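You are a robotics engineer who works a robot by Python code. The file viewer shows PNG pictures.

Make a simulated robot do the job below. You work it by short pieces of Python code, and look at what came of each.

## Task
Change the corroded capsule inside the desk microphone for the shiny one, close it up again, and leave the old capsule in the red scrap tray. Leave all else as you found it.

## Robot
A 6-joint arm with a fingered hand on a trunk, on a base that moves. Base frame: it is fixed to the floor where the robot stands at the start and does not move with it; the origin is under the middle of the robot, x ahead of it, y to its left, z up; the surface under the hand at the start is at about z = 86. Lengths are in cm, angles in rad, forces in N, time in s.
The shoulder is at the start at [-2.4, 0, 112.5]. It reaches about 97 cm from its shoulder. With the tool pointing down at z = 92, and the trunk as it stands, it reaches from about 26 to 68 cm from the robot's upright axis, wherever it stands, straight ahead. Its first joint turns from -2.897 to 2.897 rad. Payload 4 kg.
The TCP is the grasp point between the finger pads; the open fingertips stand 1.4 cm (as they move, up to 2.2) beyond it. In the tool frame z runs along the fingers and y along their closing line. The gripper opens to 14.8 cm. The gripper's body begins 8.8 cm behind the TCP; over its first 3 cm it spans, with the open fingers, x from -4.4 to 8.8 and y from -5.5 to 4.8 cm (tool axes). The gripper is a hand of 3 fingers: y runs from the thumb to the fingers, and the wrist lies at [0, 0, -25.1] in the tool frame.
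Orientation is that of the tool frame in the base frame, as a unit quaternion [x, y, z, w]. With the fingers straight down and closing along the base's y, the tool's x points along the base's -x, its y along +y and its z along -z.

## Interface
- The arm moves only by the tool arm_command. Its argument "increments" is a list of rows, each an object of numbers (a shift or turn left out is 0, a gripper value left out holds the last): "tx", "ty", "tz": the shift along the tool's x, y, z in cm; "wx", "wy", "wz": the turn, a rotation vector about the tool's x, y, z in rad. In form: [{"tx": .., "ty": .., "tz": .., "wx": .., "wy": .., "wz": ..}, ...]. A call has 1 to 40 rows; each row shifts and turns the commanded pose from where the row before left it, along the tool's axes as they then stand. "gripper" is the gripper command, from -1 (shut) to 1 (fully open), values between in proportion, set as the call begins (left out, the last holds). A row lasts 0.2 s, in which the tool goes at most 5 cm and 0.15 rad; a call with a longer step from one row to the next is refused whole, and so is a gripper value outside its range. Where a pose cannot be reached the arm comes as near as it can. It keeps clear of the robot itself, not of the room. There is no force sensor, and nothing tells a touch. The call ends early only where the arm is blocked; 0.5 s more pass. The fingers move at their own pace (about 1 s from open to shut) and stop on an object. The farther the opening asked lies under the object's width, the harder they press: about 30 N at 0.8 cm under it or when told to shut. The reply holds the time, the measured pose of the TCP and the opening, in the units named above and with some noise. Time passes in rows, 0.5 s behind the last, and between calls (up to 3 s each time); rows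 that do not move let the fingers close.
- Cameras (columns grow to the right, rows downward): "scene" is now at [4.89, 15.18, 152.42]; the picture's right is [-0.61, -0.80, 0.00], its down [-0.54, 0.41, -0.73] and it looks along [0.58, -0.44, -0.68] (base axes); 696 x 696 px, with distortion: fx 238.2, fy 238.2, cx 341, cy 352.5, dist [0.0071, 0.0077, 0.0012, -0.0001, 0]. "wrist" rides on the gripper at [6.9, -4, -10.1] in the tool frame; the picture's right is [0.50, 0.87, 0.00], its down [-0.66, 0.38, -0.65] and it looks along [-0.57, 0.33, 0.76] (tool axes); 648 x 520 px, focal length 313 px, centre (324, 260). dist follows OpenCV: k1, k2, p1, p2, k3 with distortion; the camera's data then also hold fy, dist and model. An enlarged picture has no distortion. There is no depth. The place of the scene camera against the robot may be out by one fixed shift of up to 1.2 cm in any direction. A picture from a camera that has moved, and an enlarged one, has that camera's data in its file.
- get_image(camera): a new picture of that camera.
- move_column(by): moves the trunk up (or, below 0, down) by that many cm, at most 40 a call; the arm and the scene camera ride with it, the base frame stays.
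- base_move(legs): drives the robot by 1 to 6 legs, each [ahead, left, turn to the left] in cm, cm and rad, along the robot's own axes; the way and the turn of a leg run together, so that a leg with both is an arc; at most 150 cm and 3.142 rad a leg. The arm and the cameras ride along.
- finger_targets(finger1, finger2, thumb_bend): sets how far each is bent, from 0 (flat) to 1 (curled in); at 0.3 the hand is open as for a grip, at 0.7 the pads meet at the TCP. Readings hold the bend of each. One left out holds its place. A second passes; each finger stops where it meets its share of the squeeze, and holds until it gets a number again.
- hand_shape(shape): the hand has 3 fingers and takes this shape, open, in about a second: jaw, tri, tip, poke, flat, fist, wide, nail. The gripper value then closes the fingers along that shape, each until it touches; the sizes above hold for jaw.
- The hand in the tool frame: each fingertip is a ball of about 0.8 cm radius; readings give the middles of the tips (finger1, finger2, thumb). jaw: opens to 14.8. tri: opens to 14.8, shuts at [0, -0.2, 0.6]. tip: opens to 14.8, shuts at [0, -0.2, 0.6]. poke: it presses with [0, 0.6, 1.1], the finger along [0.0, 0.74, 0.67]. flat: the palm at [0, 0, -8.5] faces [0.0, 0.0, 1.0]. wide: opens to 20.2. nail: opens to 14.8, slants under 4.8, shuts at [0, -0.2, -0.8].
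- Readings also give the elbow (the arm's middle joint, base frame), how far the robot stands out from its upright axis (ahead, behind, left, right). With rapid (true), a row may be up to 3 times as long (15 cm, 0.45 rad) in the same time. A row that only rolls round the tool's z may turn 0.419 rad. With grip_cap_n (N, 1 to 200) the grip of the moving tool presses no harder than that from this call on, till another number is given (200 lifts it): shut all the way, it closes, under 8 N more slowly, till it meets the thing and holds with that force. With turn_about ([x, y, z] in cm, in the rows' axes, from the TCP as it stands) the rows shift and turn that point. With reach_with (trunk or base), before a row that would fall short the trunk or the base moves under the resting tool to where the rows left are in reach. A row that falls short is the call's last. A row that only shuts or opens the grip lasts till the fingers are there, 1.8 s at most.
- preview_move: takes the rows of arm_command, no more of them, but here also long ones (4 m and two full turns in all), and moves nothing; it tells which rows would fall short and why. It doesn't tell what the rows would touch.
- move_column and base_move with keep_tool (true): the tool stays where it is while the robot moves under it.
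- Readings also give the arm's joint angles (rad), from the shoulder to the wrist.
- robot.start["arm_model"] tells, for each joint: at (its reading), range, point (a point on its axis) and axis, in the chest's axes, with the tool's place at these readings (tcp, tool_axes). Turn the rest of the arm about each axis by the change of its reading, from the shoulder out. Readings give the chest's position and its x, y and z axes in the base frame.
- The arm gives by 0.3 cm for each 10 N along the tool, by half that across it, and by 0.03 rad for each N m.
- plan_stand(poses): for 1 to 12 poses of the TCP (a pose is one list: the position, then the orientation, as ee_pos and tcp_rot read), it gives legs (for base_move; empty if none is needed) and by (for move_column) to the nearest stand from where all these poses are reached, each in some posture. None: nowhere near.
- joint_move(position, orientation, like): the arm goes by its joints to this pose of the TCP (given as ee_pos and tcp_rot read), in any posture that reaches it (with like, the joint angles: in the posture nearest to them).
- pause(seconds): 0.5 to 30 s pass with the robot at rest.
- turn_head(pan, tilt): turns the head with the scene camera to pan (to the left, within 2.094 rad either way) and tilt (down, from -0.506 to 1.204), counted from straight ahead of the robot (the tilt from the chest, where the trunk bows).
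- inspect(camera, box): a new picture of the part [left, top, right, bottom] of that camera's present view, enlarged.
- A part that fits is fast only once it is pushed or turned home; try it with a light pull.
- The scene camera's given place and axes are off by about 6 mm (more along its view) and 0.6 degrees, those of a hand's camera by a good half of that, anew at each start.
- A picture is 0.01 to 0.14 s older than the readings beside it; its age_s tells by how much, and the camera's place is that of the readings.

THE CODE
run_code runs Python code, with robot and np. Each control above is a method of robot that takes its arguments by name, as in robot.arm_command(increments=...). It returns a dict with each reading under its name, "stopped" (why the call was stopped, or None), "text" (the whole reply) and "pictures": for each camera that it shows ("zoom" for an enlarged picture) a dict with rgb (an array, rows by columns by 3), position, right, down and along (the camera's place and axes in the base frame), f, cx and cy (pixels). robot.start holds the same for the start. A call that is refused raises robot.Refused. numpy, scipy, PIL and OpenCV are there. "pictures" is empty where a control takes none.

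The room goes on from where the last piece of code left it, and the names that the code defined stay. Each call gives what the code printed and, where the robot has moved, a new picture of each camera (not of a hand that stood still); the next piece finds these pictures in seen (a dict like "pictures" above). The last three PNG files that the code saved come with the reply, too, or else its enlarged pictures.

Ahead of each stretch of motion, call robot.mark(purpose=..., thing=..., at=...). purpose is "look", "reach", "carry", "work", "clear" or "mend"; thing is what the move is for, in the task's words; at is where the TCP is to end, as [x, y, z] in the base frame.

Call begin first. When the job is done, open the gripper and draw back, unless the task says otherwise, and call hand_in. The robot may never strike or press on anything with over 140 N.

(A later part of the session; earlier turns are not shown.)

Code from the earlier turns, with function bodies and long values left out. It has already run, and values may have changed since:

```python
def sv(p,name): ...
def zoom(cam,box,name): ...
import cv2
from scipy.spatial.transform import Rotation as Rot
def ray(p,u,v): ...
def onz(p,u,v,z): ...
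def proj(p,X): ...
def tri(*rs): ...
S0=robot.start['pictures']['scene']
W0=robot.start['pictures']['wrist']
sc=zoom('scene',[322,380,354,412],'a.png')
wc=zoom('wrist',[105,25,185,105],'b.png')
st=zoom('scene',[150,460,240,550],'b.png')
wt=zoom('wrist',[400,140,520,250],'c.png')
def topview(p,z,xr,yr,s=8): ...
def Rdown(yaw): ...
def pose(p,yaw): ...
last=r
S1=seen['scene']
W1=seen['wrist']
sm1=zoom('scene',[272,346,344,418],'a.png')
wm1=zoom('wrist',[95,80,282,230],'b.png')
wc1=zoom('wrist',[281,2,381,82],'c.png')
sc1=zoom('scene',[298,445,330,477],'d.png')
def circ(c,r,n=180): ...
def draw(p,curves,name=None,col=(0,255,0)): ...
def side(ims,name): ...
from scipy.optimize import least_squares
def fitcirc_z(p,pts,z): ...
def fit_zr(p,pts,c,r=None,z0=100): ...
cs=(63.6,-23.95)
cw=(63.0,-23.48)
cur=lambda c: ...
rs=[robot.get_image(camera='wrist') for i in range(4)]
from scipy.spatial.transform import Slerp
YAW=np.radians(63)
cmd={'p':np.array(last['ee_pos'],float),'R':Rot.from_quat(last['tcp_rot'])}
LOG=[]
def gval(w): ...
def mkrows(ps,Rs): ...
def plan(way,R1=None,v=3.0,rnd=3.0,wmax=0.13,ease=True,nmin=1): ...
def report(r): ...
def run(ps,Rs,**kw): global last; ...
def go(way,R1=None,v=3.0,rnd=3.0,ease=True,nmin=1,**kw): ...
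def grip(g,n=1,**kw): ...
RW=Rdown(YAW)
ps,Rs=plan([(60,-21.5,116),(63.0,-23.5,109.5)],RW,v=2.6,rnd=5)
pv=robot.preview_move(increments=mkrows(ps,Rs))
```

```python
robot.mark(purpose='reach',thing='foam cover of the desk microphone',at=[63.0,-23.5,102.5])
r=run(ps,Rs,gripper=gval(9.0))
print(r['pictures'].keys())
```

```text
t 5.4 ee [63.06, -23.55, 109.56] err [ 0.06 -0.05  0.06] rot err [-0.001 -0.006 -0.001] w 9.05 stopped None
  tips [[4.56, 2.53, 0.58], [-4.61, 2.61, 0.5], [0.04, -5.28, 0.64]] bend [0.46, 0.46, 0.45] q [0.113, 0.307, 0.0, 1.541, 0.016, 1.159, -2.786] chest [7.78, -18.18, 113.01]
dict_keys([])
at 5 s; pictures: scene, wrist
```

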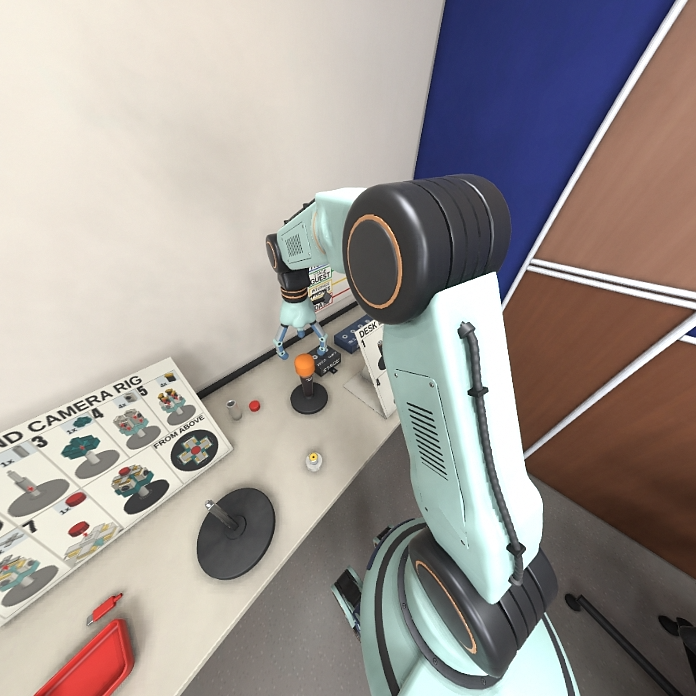

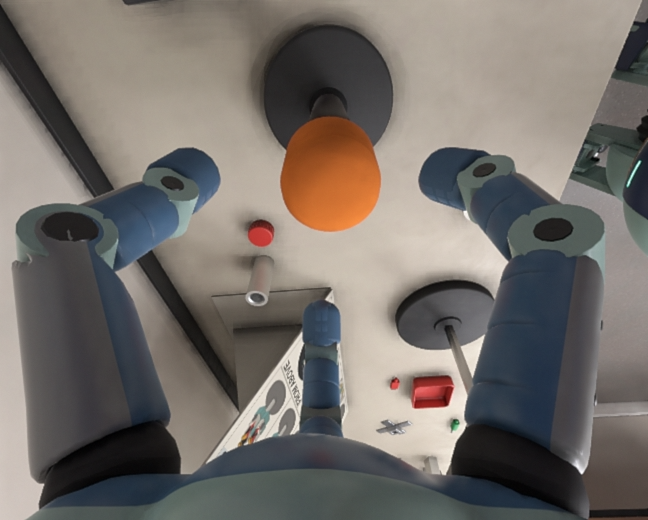

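```python
S2=seen['scene'];W2=seen['wrist']
wm2=zoom('wrist',[190,15,470,240],'a.png')
sm2=zoom('scene',[255,315,355,415],'b.png')
wf2=zoom('wrist',[220,200,420,360],'c.png')
print({k:v for k,v in W2.items() if k!='rgb'})
```

```text
{'position': array([ 63.47, -31.49, 119.62]), 'right': array([-0.999, -0.052, -0.002]), 'down': array([-0.041,  0.757,  0.652]), 'along': array([-0.032,  0.651, -0.758]), 'f': 313.2, 'cx': 324.0, 'cy': 260.0, 'age_s': 0.028}
at 5 s; pictures: a.png, b.png, c.png
```

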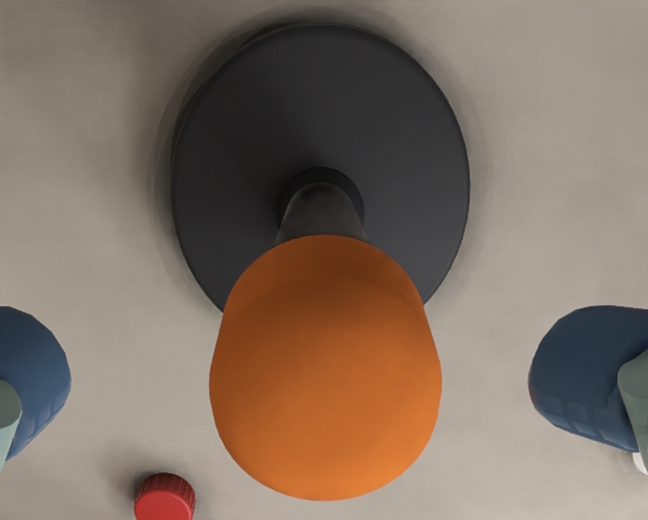

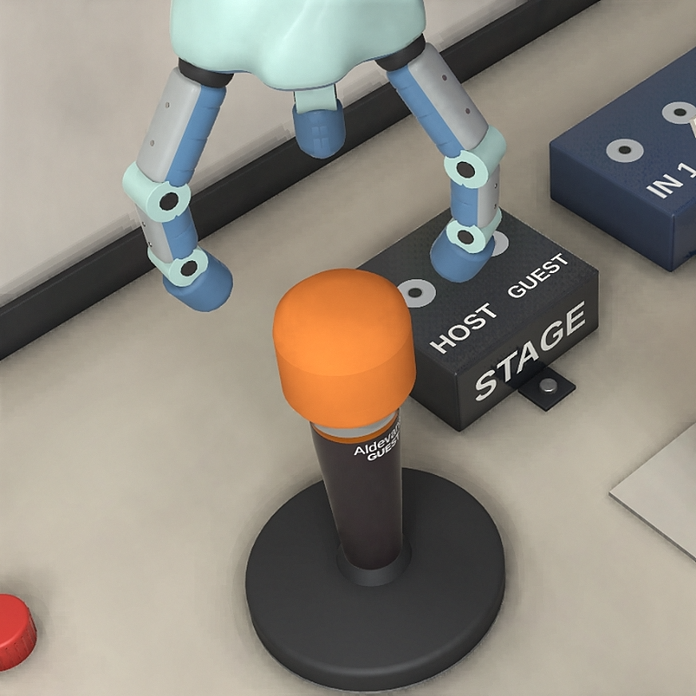

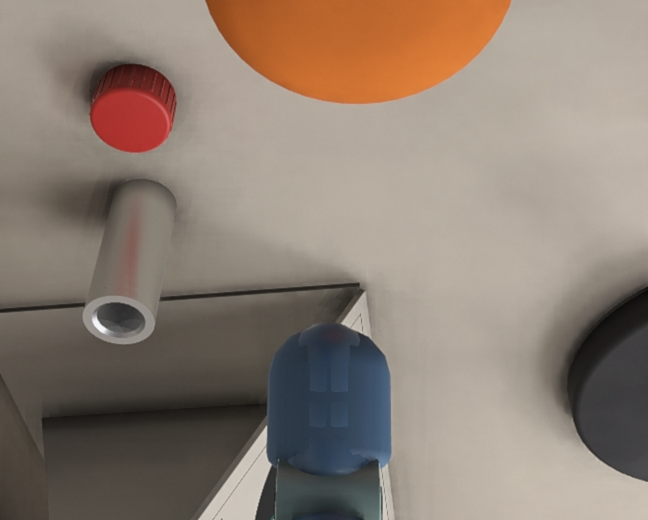

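```python
def crop(p,u,v,h=14,k=12):
    M=np.array([[k,0,-(u-h)*k],[0,k,-(v-h)*k]],float)
    im=cv2.warpAffine(p['rgb'],M,(2*h*k,2*h*k),flags=cv2.INTER_CUBIC)
    cv2.drawMarker(im,(h*k,h*k),(0,255,0),cv2.MARKER_CROSS,14,1);return im
side([crop(W0,153.5,240),crop(W1,278.5,229),crop(W0,175.5,276),crop(W1,307.5,265)],'a.png')
side([crop(S1,254.5,405),crop(S1,231,403),crop(W0,306,210),crop(S1,208,503)],'b.png')
print({k:v for k,v in wf2.items() if k!='rgb'},{k:v for k,v in wm2.items() if k!='rgb'})
print('cap',tri(ray(W0,153.5,240),ray(W1,278.5,229),ray(wf2,132,120)))
print('tube',tri(ray(W0,175.5,276),ray(W1,307.5,265),ray(wf2,119,320)))
for z in (86.8,87.2): print('foot',fitcirc_z(wm2,[(171,185),(185,255),(220,308),(430,297),(460,240),(470,185),(455,110),(400,45),(320,24),(240,50),(190,110)],z))
for z in (99.8,100.2): print('foam bottom',fitcirc_z(wm2,[(224,305),(245,268),(280,244),(325,235),(370,244),(405,270),(424,305)],z))
Rm=Rot.from_quat(last['tcp_rot']);tips=Rm.apply(np.array(last['fingertips']))+np.array(last['ee_pos'])
print(proj(W2,tips),proj(wf2,tips),proj(sm2,tips))
```

```text
{'position': array([ 63.47, -31.49, 119.62]), 'right': array([-0.999, -0.052, -0.002]), 'down': array([-0.041,  0.757,  0.652]), 'along': array([-0.032,  0.651, -0.758]), 'f': 1014.9, 'cx': 337.0, 'cy': 195.2, 'age_s': 0.028} {'position': array([ 63.47, -31.49, 119.62]), 'right': array([-0.999, -0.052, -0.002]), 'down': array([-0.041,  0.757,  0.652]), 'along': array([-0.032,  0.651, -0.758]), 'f': 723.9, 'cx': 310.1, 'cy': 566.2, 'age_s': 0.028}
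cap (array([70.27 , -7.529, 87.37 ]), [np.float64(0.1537064458267275), np.float64(0.19872657438679503), np.float64(0.21714051918853244)])
tube (array([70.465, -1.796, 92.919]), [np.float64(0.06556407588122957), np.float64(0.09828068291193352), np.float64(0.04147058267365497)])
foot (array([ 62.667, -23.134,   6.213]), np.float64(0.060903567138261394))
foot (array([ 62.677, -23.236,   6.137]), np.float64(0.060161293286709494))
foam bottom (array([ 62.682, -22.825,   2.993]), np.float64(0.01882465328302807))
foam bottom (array([ 62.698, -23.   ,   2.933]), np.float64(0.018444741004576937))
[[446.207 179.869]
 [323.443 319.428]
 [200.944 179.568]] [[733.003 -64.457]
 [335.194 387.77 ]
 [-61.753 -65.433]] [[448.293 267.341]
 [205.879 295.733]
 [319.501 154.213]]
at 5 s; pictures: a.png, b.png
```

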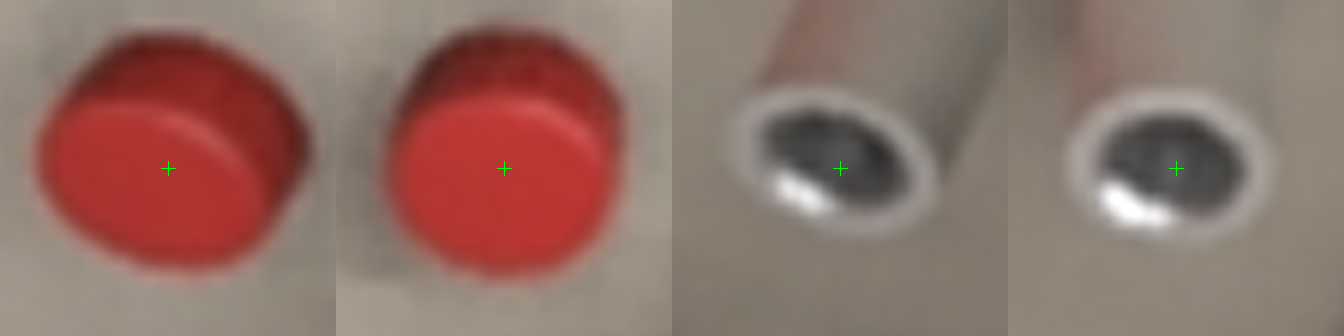

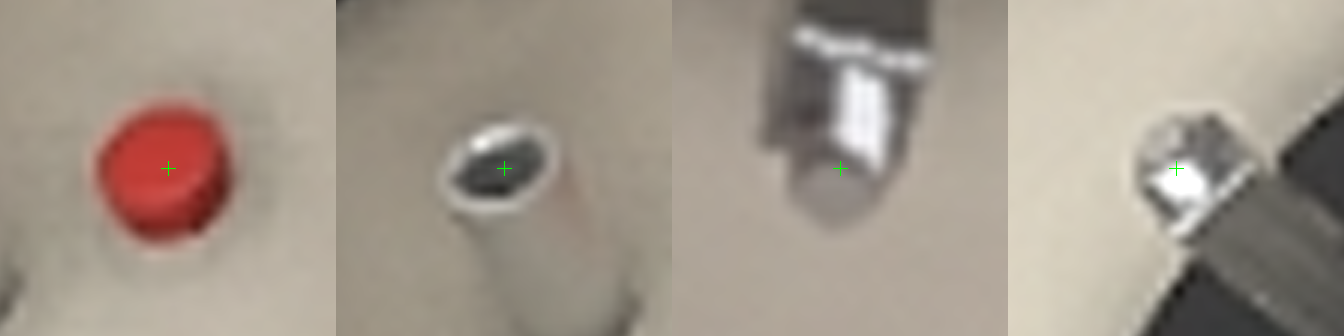

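```python
def corr(p,q,dv=None):
    B=np.stack([p['right'],p['down'],p['along']],1).astype(float)
    U,_,Vt=np.linalg.svd(B);B=U@Vt
    B2=B@Rot.from_rotvec(q[3:6]).as_matrix();pos=np.array(p['position'])+B@q[:3]
    if dv is not None:
        B2=Rot.from_rotvec(dv[3:]).as_matrix()@B2;pos=pos+dv[:3]
    o=dict(p);o.update(position=pos,right=B2[:,0],down=B2[:,1],along=B2[:,2]);return o
# observations: (view, cam, picture, kind, name, pixels, sigma)
OBS=[]
def addp(view,cam,p,name,uv,s): OBS.append((view,cam,p,'p',name,np.array(uv,float),s))
def addc(view,cam,p,name,pts,s): OBS.append((view,cam,p,'c',name,np.array(pts,float),s))
def addk(view,cam,p,X,uv,s): OBS.append((view,cam,p,'k',np.array(X),np.array(uv,float),np.array(s,float)))
addp(0,'w',W0,'red',(152.7,241.8),.5);addp(1,'w',W1,'red',(278.8,230.9),.5);addp(2,'w',wf2,'red',(132,120.5),1.5);addp(1,'s',S1,'red',(254.1,404.6),.5)
addp(0,'w',W0,'tube',(175.5,275.9),.5);addp(1,'w',W1,'tube',(307.5,265.4),.5);addp(2,'w',wf2,'tube',(119,320),1.5);addp(1,'s',S1,'tube',(231,403.4),.5)
addp(0,'w',wc,'cap',(266,289.5),1.5);addp(1,'w',wc1,'cap',(327.5,279),1.5);addp(0,'s',sc,'cap',(353.5,281),2);addp(1,'s',sc1,'cap',(340.5,277.5),2)
addp(0,'w',wt,'usb',(198,419),3);addp(0,'s',st,'usb',(283,223),3)
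addc(1,'w',wm1,'foot',[(188,160),(200,220),(345,353),(400,358),(460,340),(505,285),(215,85)],2.5)
addc(1,'s',sm1,'foot',[(179,500),(205,425),(260,378),(430,352),(500,392),(538,480)],3)
addc(2,'w',wm2,'foot',[(171,185),(185,255),(220,308),(430,297),(460,240),(470,185)],2.5)
addc(1,'s',sm1,'foamtop',[(218,165),(240,202),(300,222),(360,210),(400,178),(411,145)],2)
addc(1,'w',wm1,'foamtop',[(130,336),(180,344),(230,372),(265,410),(281,455),(278,480)],2)
addc(2,'w',wm2,'foamtop',[(240,305),(280,282),(325,274),(370,282),(410,307)],3)
addc(1,'s',sm1,'foambot',[(232,250),(260,278),(320,291),(370,278),(400,253),(414,220)],2)
addc(1,'w',wm1,'foambot',[(150,296),(200,288),(250,302),(290,335),(312,380)],2)
addc(2,'w',wm2,'foambot',[(224,305),(245,268),(280,244),(325,235),(370,244),(405,270),(424,305)],2)
addk(2,'w',wf2,tips[1],(329.5,385),(2,25))
addk(2,'w',W2,tips[0],(447,177),(5,5));addk(2,'w',W2,tips[2],(193,177),(5,5))
addk(2,'s',sm2,tips[0],(456,256),(5,7));addk(2,'s',sm2,tips[1],(208,287),(5,7));addk(2,'s',sm2,tips[2],(321,135),(4,10))
PTS={'red':[70.3,-7.5,87.4],'tube':[70.5,-1.8,92.9],'cap':[43.9,-13.4,89.3],'usb':[45,32,86.5]}
CIR={'foot':('mic',87,6.2),'foamtop':('mic',103.3,2.9),'foambot':('mic',100.1,2.85)}
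AX={'mic':[63,-23.4]}
def BA(verbose=True):
    views=sorted({o[0] for o in OBS});idx={};x0=[]
    def add(k,v): idx[k]=slice(len(x0),len(x0)+len(v));x0.extend(v)
    add('w',[0]*6);add('s',[0]*6)
    for v in views:
        add(('v',v,'w'),[0]*6);add(('v',v,'s'),[0]*6)
    for k,v in PTS.items(): add(('p',k),v)
    for k,v in AX.items(): add(('a',k),v)
    for k,v in CIR.items(): add(('c',k),v[1:])
    def f(x,det=False):
        res=[x[idx['w']]/np.r_[[.3]*3,[.006]*3],x[idx['s']]/np.r_[[.7]*3,[.01]*3]]
        for v in views:
            for c in 'ws': res.append(x[idx[('v',v,c)]]/np.r_[[.06]*3,[.0015]*3])
        for (v,c,p,kind,name,uv,s) in OBS:
            pc=corr(p,x[idx[c]],x[idx[('v',v,c)]])
            if kind=='p': e=(proj(pc,x[idx[('p',name)]])[0]-uv)/s
            elif kind=='k': e=(proj(pc,name)[0]-uv)/s
            else:
                ax=x[idx[('a',CIR[name][0])]];z,r=x[idx[('c',name)]]
                P=np.array([onz(pc,a,b,z) for a,b in uv]);d=P[:,:2]-ax
                Q=np.c_[ax+d/np.linalg.norm(d,axis=1)[:,None]*r,P[:,2]]
                e=np.sign(np.linalg.norm(d,axis=1)-r)*np.linalg.norm(proj(pc,Q)-uv,axis=1)/s
            res.append(e)
            if det and np.abs(e).max()>1.5: print(v,c,kind,name,e)
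        return np.concatenate(res)
    s=least_squares(f,np.array(x0,float),x_scale='jac');x=s.x
    sd=np.sqrt(np.diag(np.linalg.inv(s.jac.T@s.jac)))
    f(x,True)
    for k in idx:
        if not (isinstance(k,tuple) and k[0]=='v'): print(k,x[idx[k]],'+-',sd[idx[k]])
    return {k:x[i] for k,i in idx.items()}
sol=BA()
```

```text
1 w c foambot [-0.487  0.258  1.612  1.033 -0.76 ]
w [ 0.102  0.033  0.003  0.001  0.    -0.002] +- [0.081 0.121 0.172 0.003 0.003 0.003]
s [-0.539  0.097 -0.146 -0.006  0.006 -0.005] +- [0.252 0.33  0.26  0.005 0.003 0.003]
('p', 'red') [70.271 -7.398 87.631] +- [0.085 0.102 0.251]
('p', 'tube') [70.395 -1.677 92.927] +- [0.089 0.106 0.226]
('p', 'cap') [ 43.797 -13.28   89.505] +- [0.11  0.101 0.22 ]
('p', 'usb') [44.781 33.433 86.04 ] +- [0.268 0.278 0.451]
('a', 'mic') [ 62.641 -23.24 ] +- [0.05  0.088]
('c', 'foot') [87.451  6.113] +- [0.274 0.051]
('c', 'foamtop') [103.711   2.864] +- [0.179 0.031]
('c', 'foambot') [100.577   2.809] +- [0.181 0.029]
at 5 s; pictures: none, as the robot has not moved
```

```python
go([(62.6,-23.2,107),(62.6,-23.2,102.6)],RW,v=2.2,rnd=1.5)
grip(-1,grip_cap_n=15)
pz=zoom('scene',[270,335,350,415],'a.png')
```

```text
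t 7.1 ee [62.74, -23.21, 102.59] err [ 0.14 -0.01 -0.01] rot err [-0.001 -0.003 -0.001] w 9.05 stopped None
  tips [[4.56, 2.53, 0.58], [-4.61, 2.61, 0.5], [0.04, -5.28, 0.64]] bend [0.46, 0.46, 0.45] q [0.106, 0.367, 0.0, 1.656, 0.016, 0.983, -2.779] chest [7.78, -18.18, 113.01]
t 9.0 ee [62.76, -23.21, 102.58] err [ 0.16 -0.01 -0.02] rot err [-0.001 -0.006 -0.001] w 5.12 stopped None
  tips [[3.09, 1.81, 0.54], [-2.86, 1.8, 0.62], [0.02, -3.21, 0.65]] bend [0.55, 0.57, 0.56] q [0.106, 0.367, 0.0, 1.658, 0.016, 0.983, -2.779] chest [7.78, -18.19, 113.01]
at 9 s; pictures: scene, wrist, a.png
```

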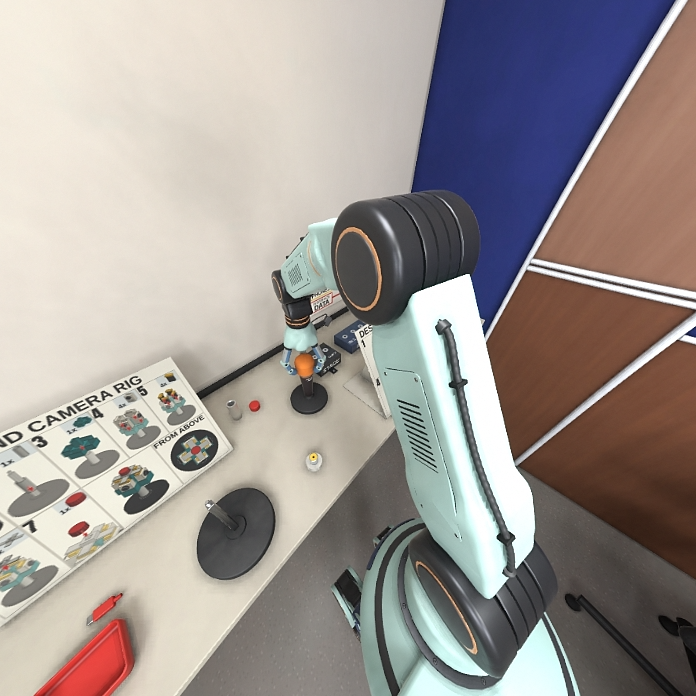

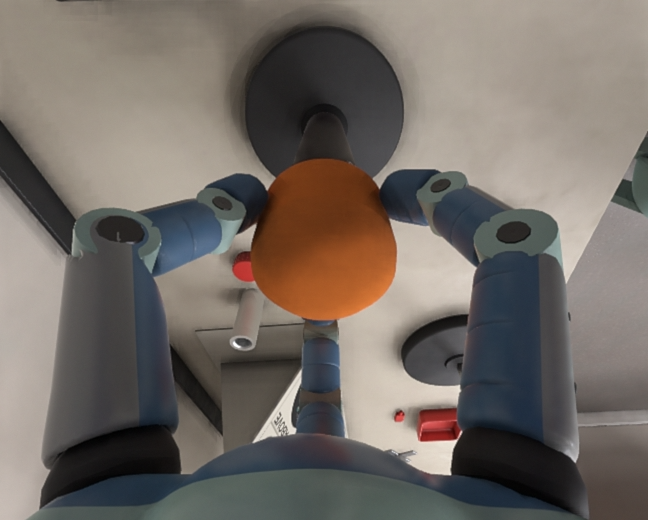

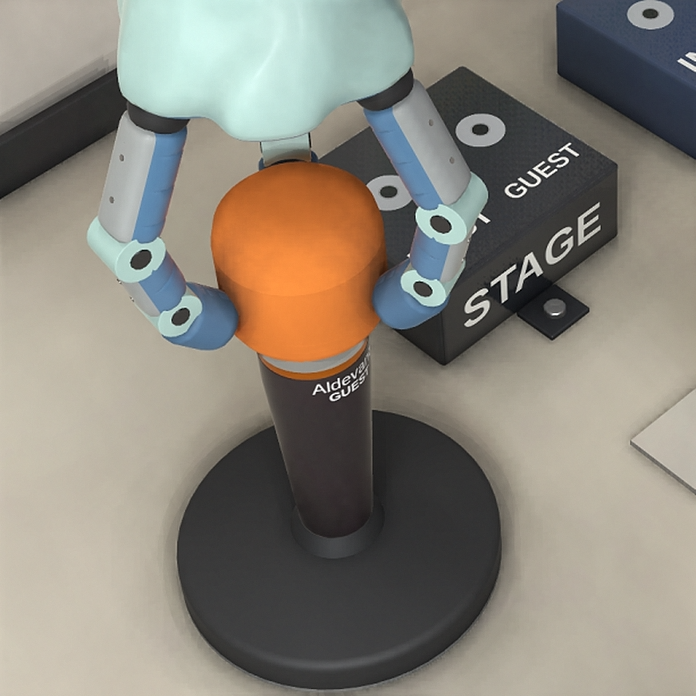

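```python
def circum(r):
    T=np.array(r['fingertips'])[:,:2];A=2*(T[1:]-T[0]);b=(T[1:]**2).sum(1)-(T[0]**2).sum()
    c=np.linalg.solve(A,b);Rm=Rot.from_quat(r['tcp_rot'])
    return c,np.linalg.norm(T[0]-c),Rm.apply([*c,0.6])+np.array(r['ee_pos'])
print(circum(last))
FOAM_GRIP=(cmd['p'].copy(),last)
robot.mark(purpose='work',thing='foam cover of the desk microphone',at=[62.6,-23.2,109.5])
go([(62.6,-23.2,103.8)],v=0.4,ease=False)
pz2=zoom('scene',[270,335,350,415],'a.png')
```

```text
(array([0.118, 0.179]), np.float64(3.3903751207838764), array([ 62.55 , -23.234, 101.979]))
t 10.1 ee [62.69, -23.3, 103.93] err [ 0.09 -0.1   0.13] rot err [-0.001 -0.006 -0.001] w 5.07 stopped None
  tips [[2.97, 1.81, 0.69], [-2.83, 1.57, 0.51], [0.02, -3.21, 0.65]] bend [0.56, 0.57, 0.57] q [0.106, 0.353, 0.0, 1.642, 0.016, 1.012, -2.779] chest [7.77, -18.18, 113.01]
at 10 s; pictures: scene, wrist, a.png
```

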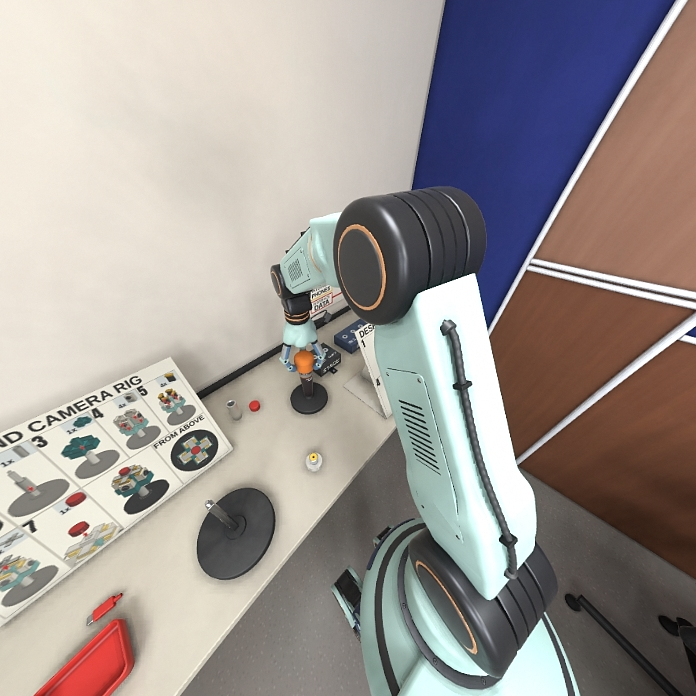

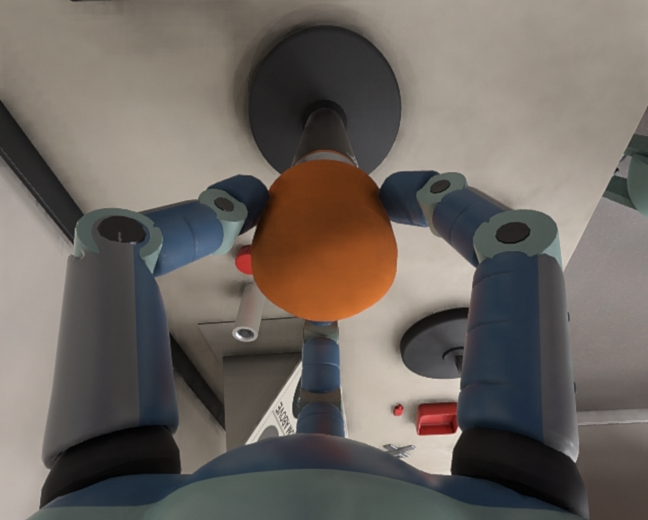

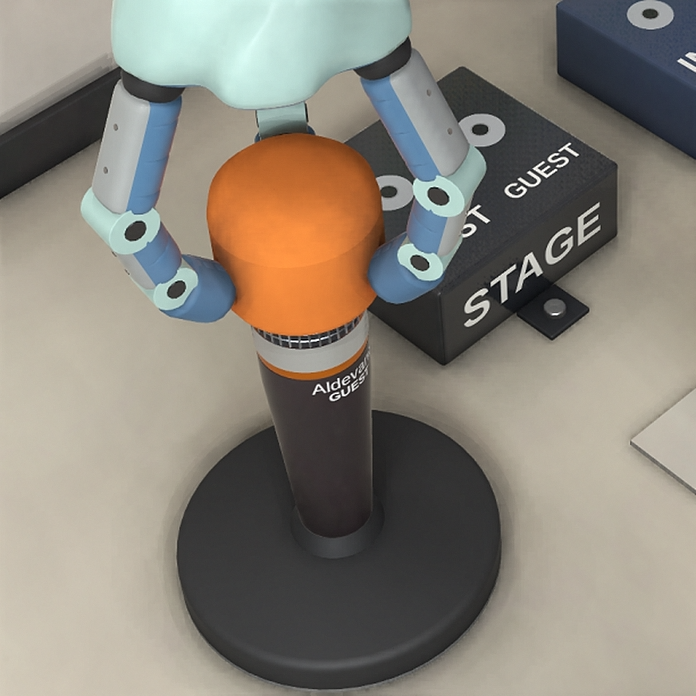

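```python
FP=np.array([53.5,-3.0])
robot.mark(purpose='carry',thing='foam cover of the desk microphone',at=[53.5,-3.0,88.1])
p1,R1=plan([(62.6,-23.2,107.6)],v=1.3,ease=False)
sv0=cmd['p'].copy();cmd['p']=p1[-1]
p2,R2=plan([(62.6,-23.2,110.5),(59.5,-16,109.5),(*FP,98),(*FP,89.2)],v=3.0,rnd=4)
cmd['p']=sv0
run(p1+p2,R1+R2)
s3=zoom('scene',[235,385,335,485],'a.png')
sg=zoom('scene',[285,348,329,392],'b.png')
```

```text
t 14.3 ee [53.8, -2.92, 89.19] err [ 0.3   0.08 -0.01] rot err [-0.001  0.002 -0.001] w 5.07 stopped None
  tips [[3.14, 1.64, 0.63], [-2.83, 1.57, 0.51], [0.02, -3.21, 0.65]] bend [0.56, 0.57, 0.57] q [-0.339, 0.468, 0.0, 1.986, -0.08, 0.565, -2.26] chest [7.77, -18.18, 113.01]
at 14 s; pictures: scene, wrist, a.png, b.png
```

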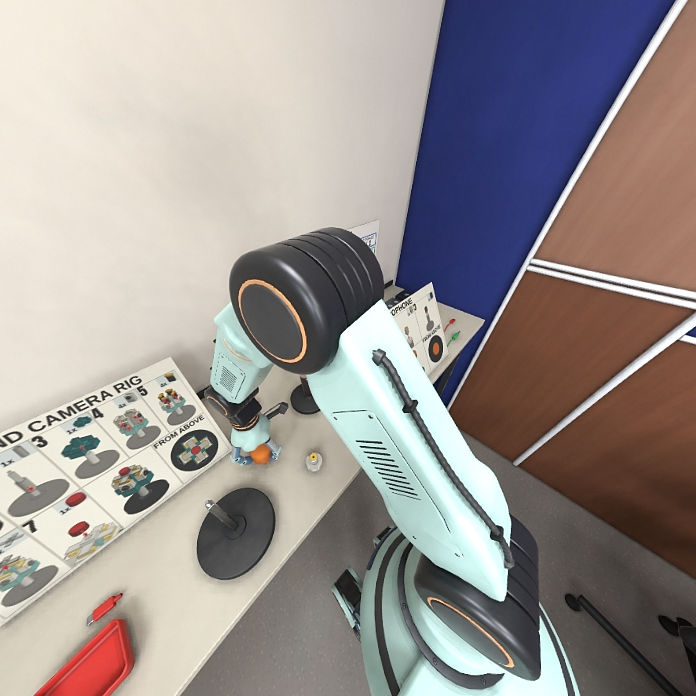

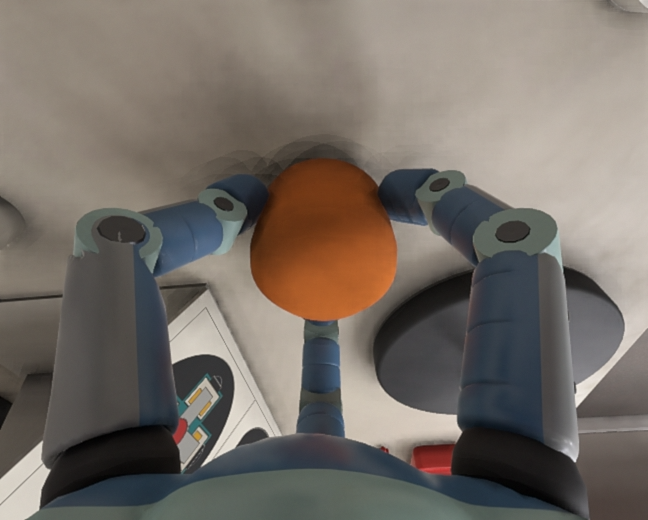

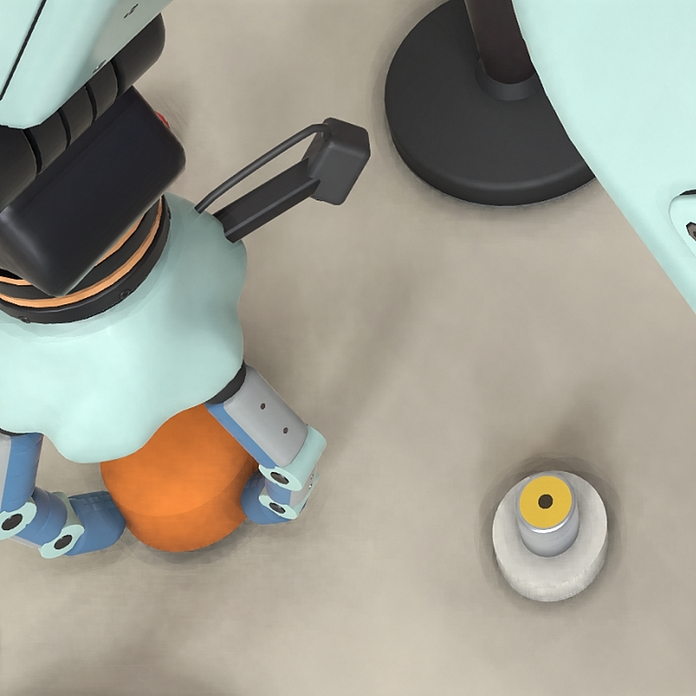

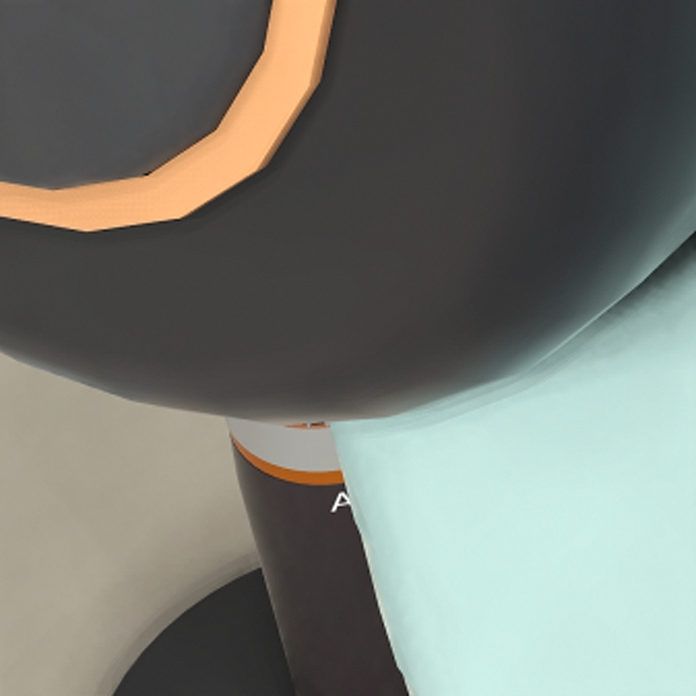

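```python
S3=seen['scene'];W3=seen['wrist']
w3a=zoom('wrist',[170,255,250,319],'a.png')
w3b=zoom('wrist',[360,240,640,430],'b.png')
w3c=zoom('wrist',[220,110,430,278],'c.png')
```

```text
at 14 s; pictures: a.png, b.png, c.png
```

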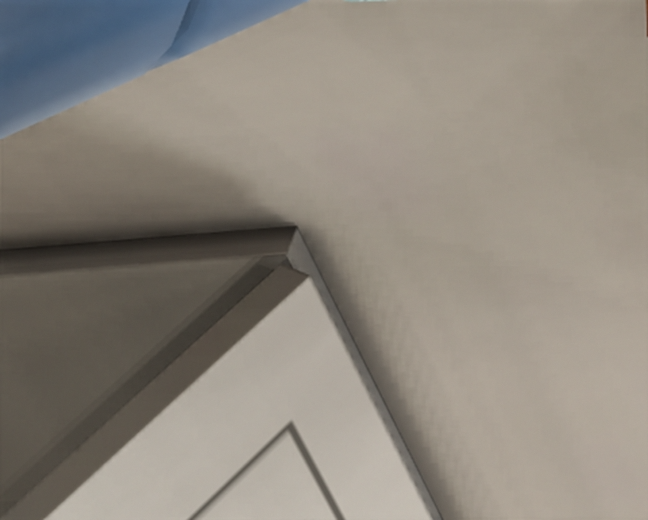

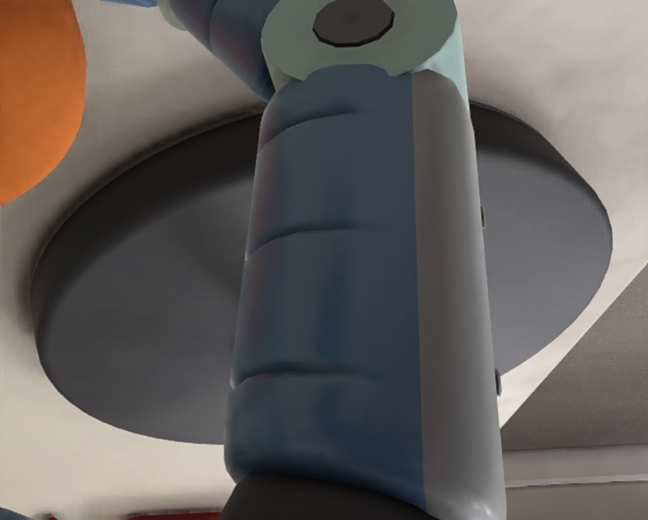

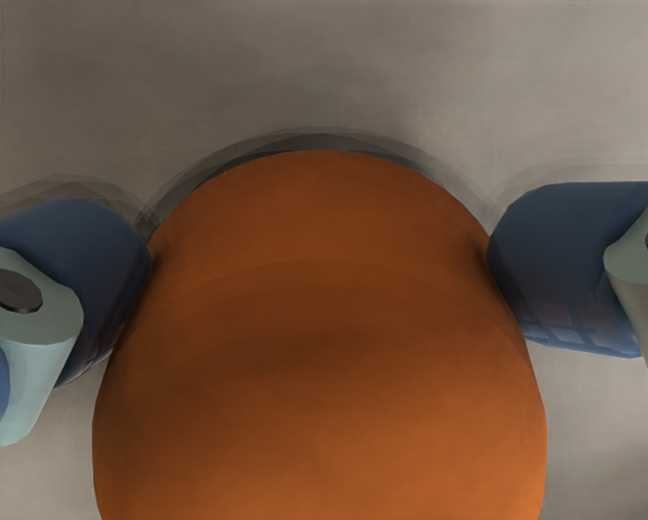

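```python
addp(2,'w',wf2,'corner',(359,282.5),1.5);addp(3,'w',w3a,'corner',(297,226),3);PTS['corner']=[61,2.5,86]
addp(3,'s',s3,'cap',(545,501.5),1.5)
addp(3,'w',w3a,'line',(291,424),3);PTS['line']=[61,3.2,87]
side([crop(W1,364,211,h=16),crop(W0,232,224,h=16),crop(S1,232,452,h=16)],'a.png')
OBS=[o for o in OBS if not(isinstance(o[4],str) and o[4]=='line')];PTS.pop('line')
sol=BA()
cw=lambda p:corr(p,sol['w']);cs=lambda p:corr(p,sol['s'])
pts=[(152,236),(195,190),(250,161),(322,150),(390,160),(440,187),(485,232)]
for z in (86.6,86.9,87.2): print(z,fitcirc_z(cw(w3c),pts,z))
print(circum(last))
```

```text
1 w c foambot [-0.54   0.22   1.593  1.034 -0.738]
w [ 0.093  0.072  0.006  0.002  0.    -0.002] +- [0.081 0.115 0.17  0.002 0.003 0.003]
s [-0.525  0.042 -0.165 -0.007  0.006 -0.006] +- [0.249 0.324 0.25  0.005 0.003 0.003]
('p', 'red') [70.28  -7.403 87.544] +- [0.085 0.101 0.233]
('p', 'tube') [70.402 -1.675 92.85 ] +- [0.088 0.105 0.211]
('p', 'cap') [ 43.772 -13.294  89.492] +- [0.107 0.1   0.219]
('p', 'usb') [44.742 33.446 85.989] +- [0.264 0.275 0.448]
('p', 'corner') [60.621  2.941 85.66 ] +- [0.098 0.308 0.32 ]
('a', 'mic') [ 62.643 -23.251] +- [0.05  0.086]
('c', 'foot') [87.389  6.12 ] +- [0.264 0.051]
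('c', 'foamtop') [103.695   2.865] +- [0.177 0.031]
('c', 'foambot') [100.557   2.812] +- [0.178 0.029]
86.6 (array([53.734, -2.804,  2.907]), np.float64(0.0142942891510498))
86.9 (array([53.744, -2.998,  2.838]), np.float64(0.013955623640294235))
87.2 (array([53.754, -3.192,  2.769]), np.float64(0.013616957868371138))
(array([0.172, 0.121]), np.float64(3.3339889515697596), array([53.613, -3.019, 88.59 ]))
at 14 s; pictures: a.png
```

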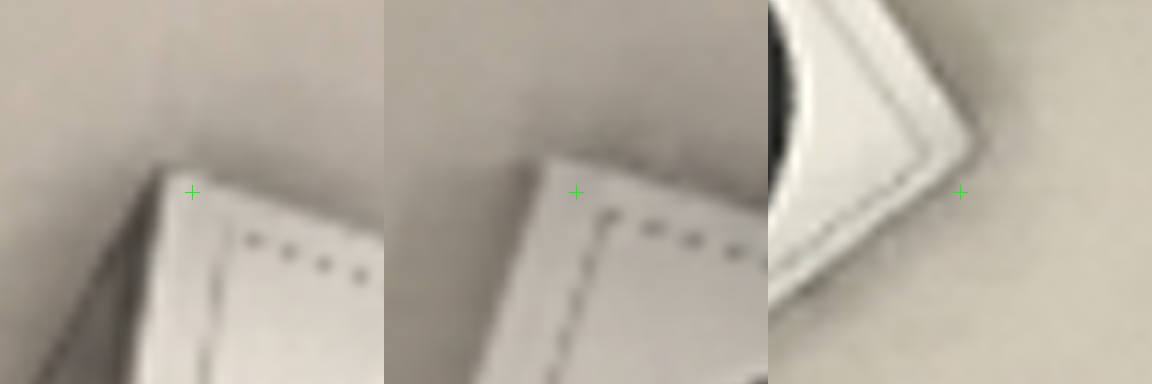

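```python
go([(*FP,87.92)],v=0.6,ease=False)
FOAM_PUT=(cmd['p'].copy(),last)
wa=robot.get_image(camera='wrist')['pictures']['wrist']
robot.mark(purpose='clear',thing='foam cover of the desk microphone',at=[53.5,-3.0,95])
grip(gval(8.0))
wb=robot.get_image(camera='wrist')['pictures']['wrist']
side([wa['rgb'],wb['rgb']],'a.png')
```

```text
t 15.1 ee [53.65, -2.89, 88.3] err [0.15 0.11 0.38] rot err [-0.001  0.002 -0.001] w 5.11 stopped None
  tips [[3.14, 1.64, 0.63], [-2.83, 1.57, 0.51], [0.02, -3.21, 0.65]] bend [0.56, 0.57, 0.57] q [-0.339, 0.487, 0.0, 1.993, -0.086, 0.539, -2.255] chest [7.76, -18.17, 113.02]
t 16.3 ee [53.54, -3.01, 88.09] err [ 0.04 -0.01  0.17] rot err [-0.001  0.002 -0.001] w 8.03 stopped None
  tips [[4.11, 2.41, 0.57], [-4.11, 2.31, 0.46], [-0.05, -4.79, 0.51]] bend [0.48, 0.49, 0.48] q [-0.337, 0.49, 0.0, 1.993, -0.086, 0.536, -2.257] chest [7.78, -18.18, 113.01]
at 16 s; pictures: scene, wrist, a.png
```

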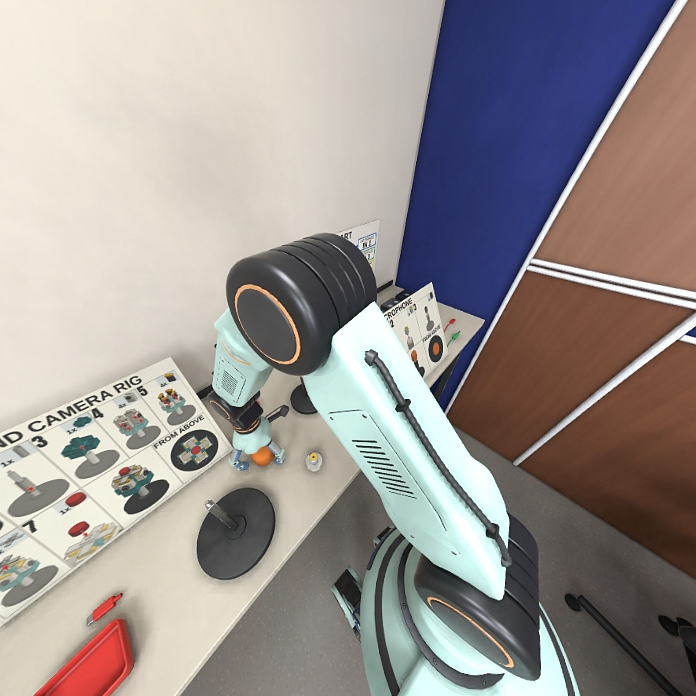

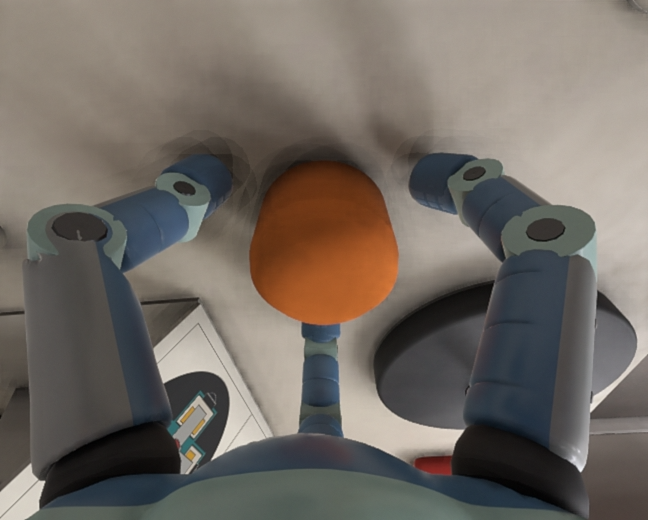

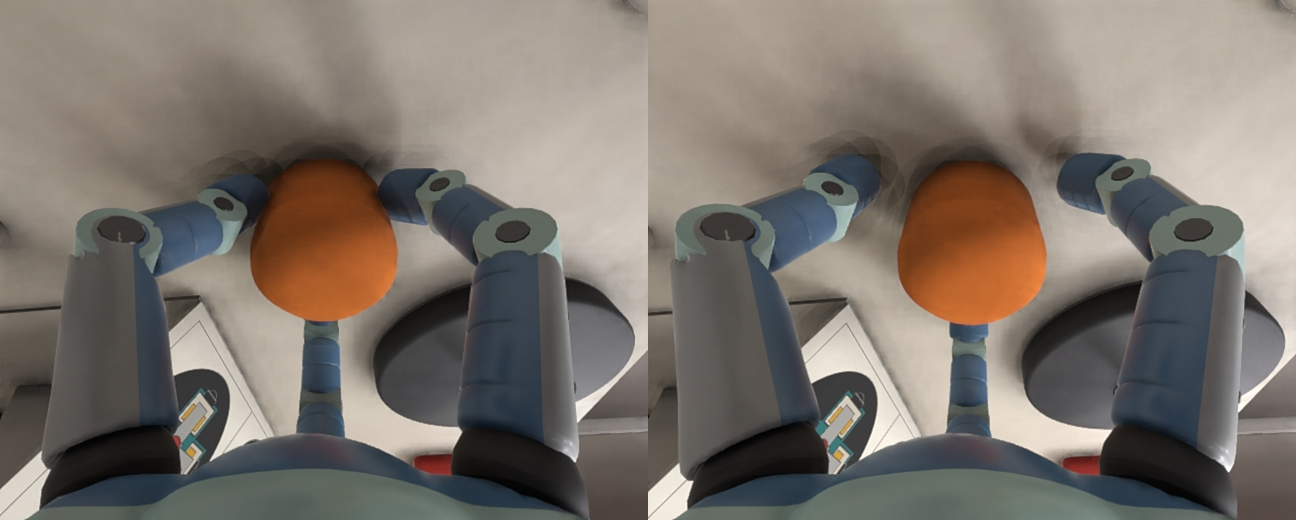

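```python
FOAM_OPEN=(cmd['p'].copy(),last,seen['wrist'])
MIC=np.array([62.55,-23.24])
robot.mark(purpose='reach',thing='grille of the desk microphone',at=[62.55,-23.24,102.5])
go([(*FP,99),(59,-14,109.5),(62.5,-23.24,109.5),(62.5,-23.24,107.3)],v=3.2,rnd=4,gripper=gval(7.6))
s4=zoom('scene',[280,340,336,396],'a.png')
w4=zoom('wrist',[230,90,420,290],'b.png')
```

```text
t 19.6 ee [62.61, -23.26, 107.56] err [ 0.11 -0.02  0.26] rot err [-0.     0.004 -0.001] w 7.57 stopped None
  tips [[3.9, 2.43, 0.52], [-3.97, 2.31, 0.47], [-0.06, -4.64, 0.5]] bend [0.5, 0.5, 0.5] q [0.108, 0.316, 0.0, 1.588, 0.016, 1.108, -2.78] chest [7.78, -18.18, 113.01]
at 20 s; pictures: scene, wrist, a.png, b.png
```

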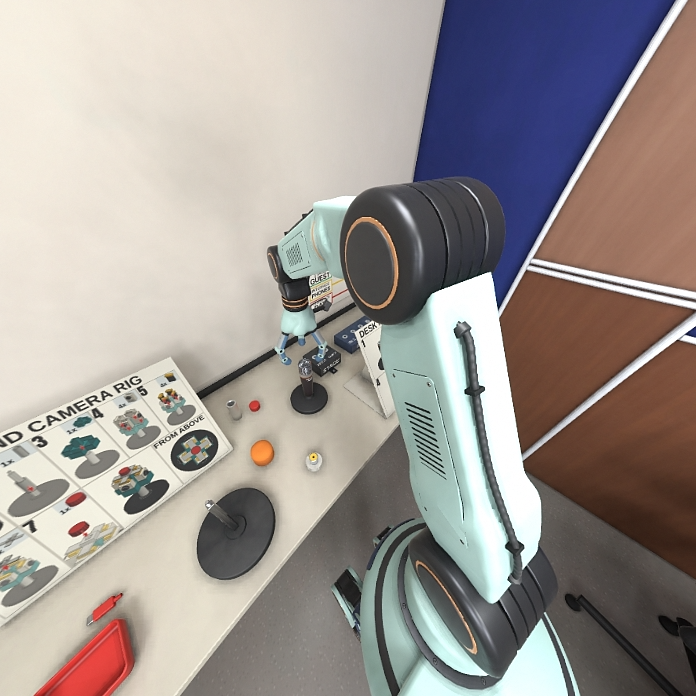

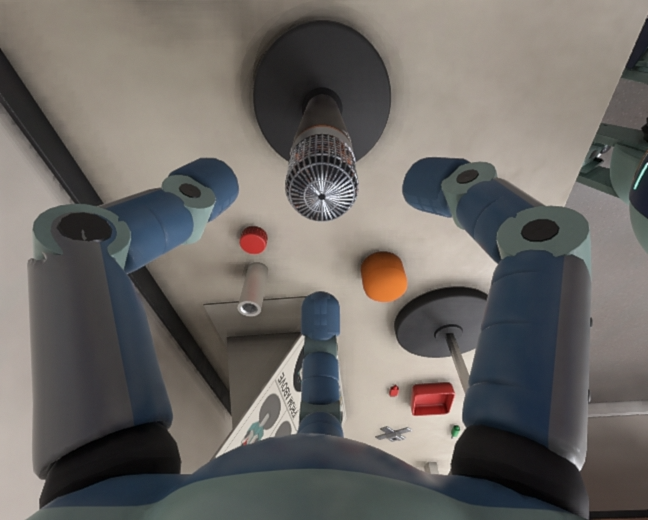

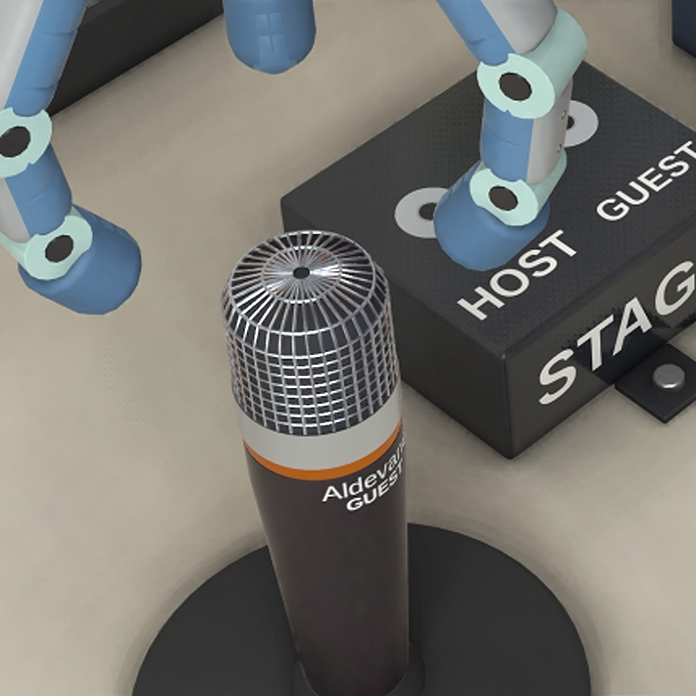

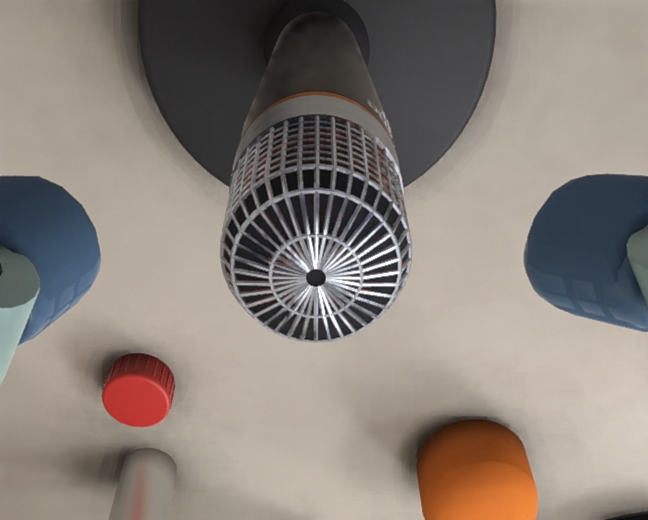

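```python
addp(4,'w',w4,'gtop',(316,277.5),1);addp(4,'s',s4,'gtop',(301.5,273),1.5);PTS['gtop']=[62.6,-23.2,104.5]
addp(4,'w',w4,'red',(138,397),1.5)
addc(4,'s',s4,'ringtop',[(245,445),(270,463),(310,472),(350,466),(385,445),(401,422)],2)
addc(4,'w',w4,'ringtop',[(265,113),(290,99),(318,94),(345,99),(370,115)],2)
CIR['ringtop']=('mic',99,2.05)
addc(4,'s',s4,'bandtop',[(240,408),(270,428),(310,436),(350,429),(385,407),(399,384)],2)
addc(4,'w',w4,'bandtop',[(255,140),(285,120),(318,114),(350,120),(380,143)],2)
CIR['bandtop']=('mic',100.2,2.05)
addp(1,'w',W1,'corner',(361.7,209.2),1.0)
sol=BA()
print('gtop',tri(ray(cw(w4),316,277.5),ray(cs(s4),301.5,273)))
```

```text
1 w c foambot [-0.535  0.239  1.585  0.986 -0.853]
w [ 0.075  0.073 -0.073  0.003  0.001 -0.002] +- [0.066 0.114 0.162 0.002 0.002 0.003]
s [-0.47   0.043 -0.168 -0.008  0.005 -0.006] +- [0.242 0.32  0.243 0.005 0.003 0.003]
('p', 'red') [70.284 -7.413 87.41 ] +- [0.073 0.095 0.22 ]
('p', 'tube') [70.392 -1.662 92.791] +- [0.083 0.099 0.205]
('p', 'cap') [ 43.692 -13.299  89.525] +- [0.092 0.095 0.218]
('p', 'usb') [44.6   33.389 86.108] +- [0.241 0.271 0.443]
('p', 'corner') [60.603  2.822 85.751] +- [0.084 0.198 0.252]
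('p', 'gtop') [ 62.654 -23.304 103.629] +- [0.053 0.087 0.191]
('a', 'mic') [ 62.623 -23.267] +- [0.048 0.081]
('c', 'foot') [87.292  6.137] +- [0.25  0.048]
('c', 'foamtop') [103.652   2.868] +- [0.174 0.03 ]
('c', 'foambot') [100.52    2.825] +- [0.175 0.028]
('c', 'ringtop') [98.971  1.981] +- [0.223 0.043]
('c', 'bandtop') [100.245   1.981] +- [0.218 0.04 ]
gtop (array([ 62.626, -23.302, 103.597]), [np.float64(0.017198675082568612), np.float64(0.017198675082572494)])
at 20 s; pictures: none, as the robot has not moved
```

```python
cmd['p']=cmd['p']+np.array([0.08,-0.01,0.22])
MIC=np.array([62.58,-23.25])
go([(*MIC,101.7)],v=2.0,gripper=gval(6.2))
grip(-1,grip_cap_n=20)
print(circum(last))
GR_GRIP=(cmd['p'].copy(),last,robot.get_image(camera='wrist')['pictures']['wrist'])
s5=zoom('scene',[270,340,350,420],'a.png')
robot.mark(purpose='work',thing='grille of the desk microphone',at=[62.58,-23.25,107.5])
go([(*MIC,102.5)],v=0.27,ease=False)
s6=zoom('scene',[270,340,350,420],'b.png')
```

```text
t 21.1 ee [62.7, -23.2, 101.68] err [ 0.12  0.05 -0.02] rot err [-0.001  0.002 -0.001] w 6.17 stopped None
  tips [[3.29, 1.94, 0.56], [-3.46, 2.1, 0.56], [0.04, -3.84, 0.5]] bend [0.54, 0.53, 0.53] q [0.106, 0.384, 0.0, 1.662, 0.017, 0.965, -2.779] chest [7.77, -18.18, 113.01]
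t 22.7 ee [62.67, -23.2, 101.64] err [ 0.09  0.05 -0.06] rot err [-0.001  0.002 -0.001] w 3.25 stopped None
  tips [[2.23, 1.25, 0.64], [-2.02, 1.15, 0.59], [0.03, -2.31, 0.42]] bend [0.6, 0.62, 0.61] q [0.105, 0.384, 0.0, 1.663, 0.017, 0.963, -2.779] chest [7.77, -18.18, 113.01]
(array([0.131, 0.087]), np.float64(2.3993812060607067), array([ 62.532, -23.278, 101.04 ]))
t 23.7 ee [62.79, -23.2, 101.82] err [ 0.21  0.05 -0.68] rot err [-0.     0.004 -0.001] w 3.21 stopped None
  tips [[2.23, 1.25, 0.64], [-2.02, 1.15, 0.59], [0.0, -2.27, 0.6]] bend [0.6, 0.62, 0.62] q [0.106, 0.38, 0.0, 1.66, 0.017, 0.972, -2.78] chest [7.8, -18.04, 112.92]
at 24 s; pictures: scene, wrist, a.png, b.png
```

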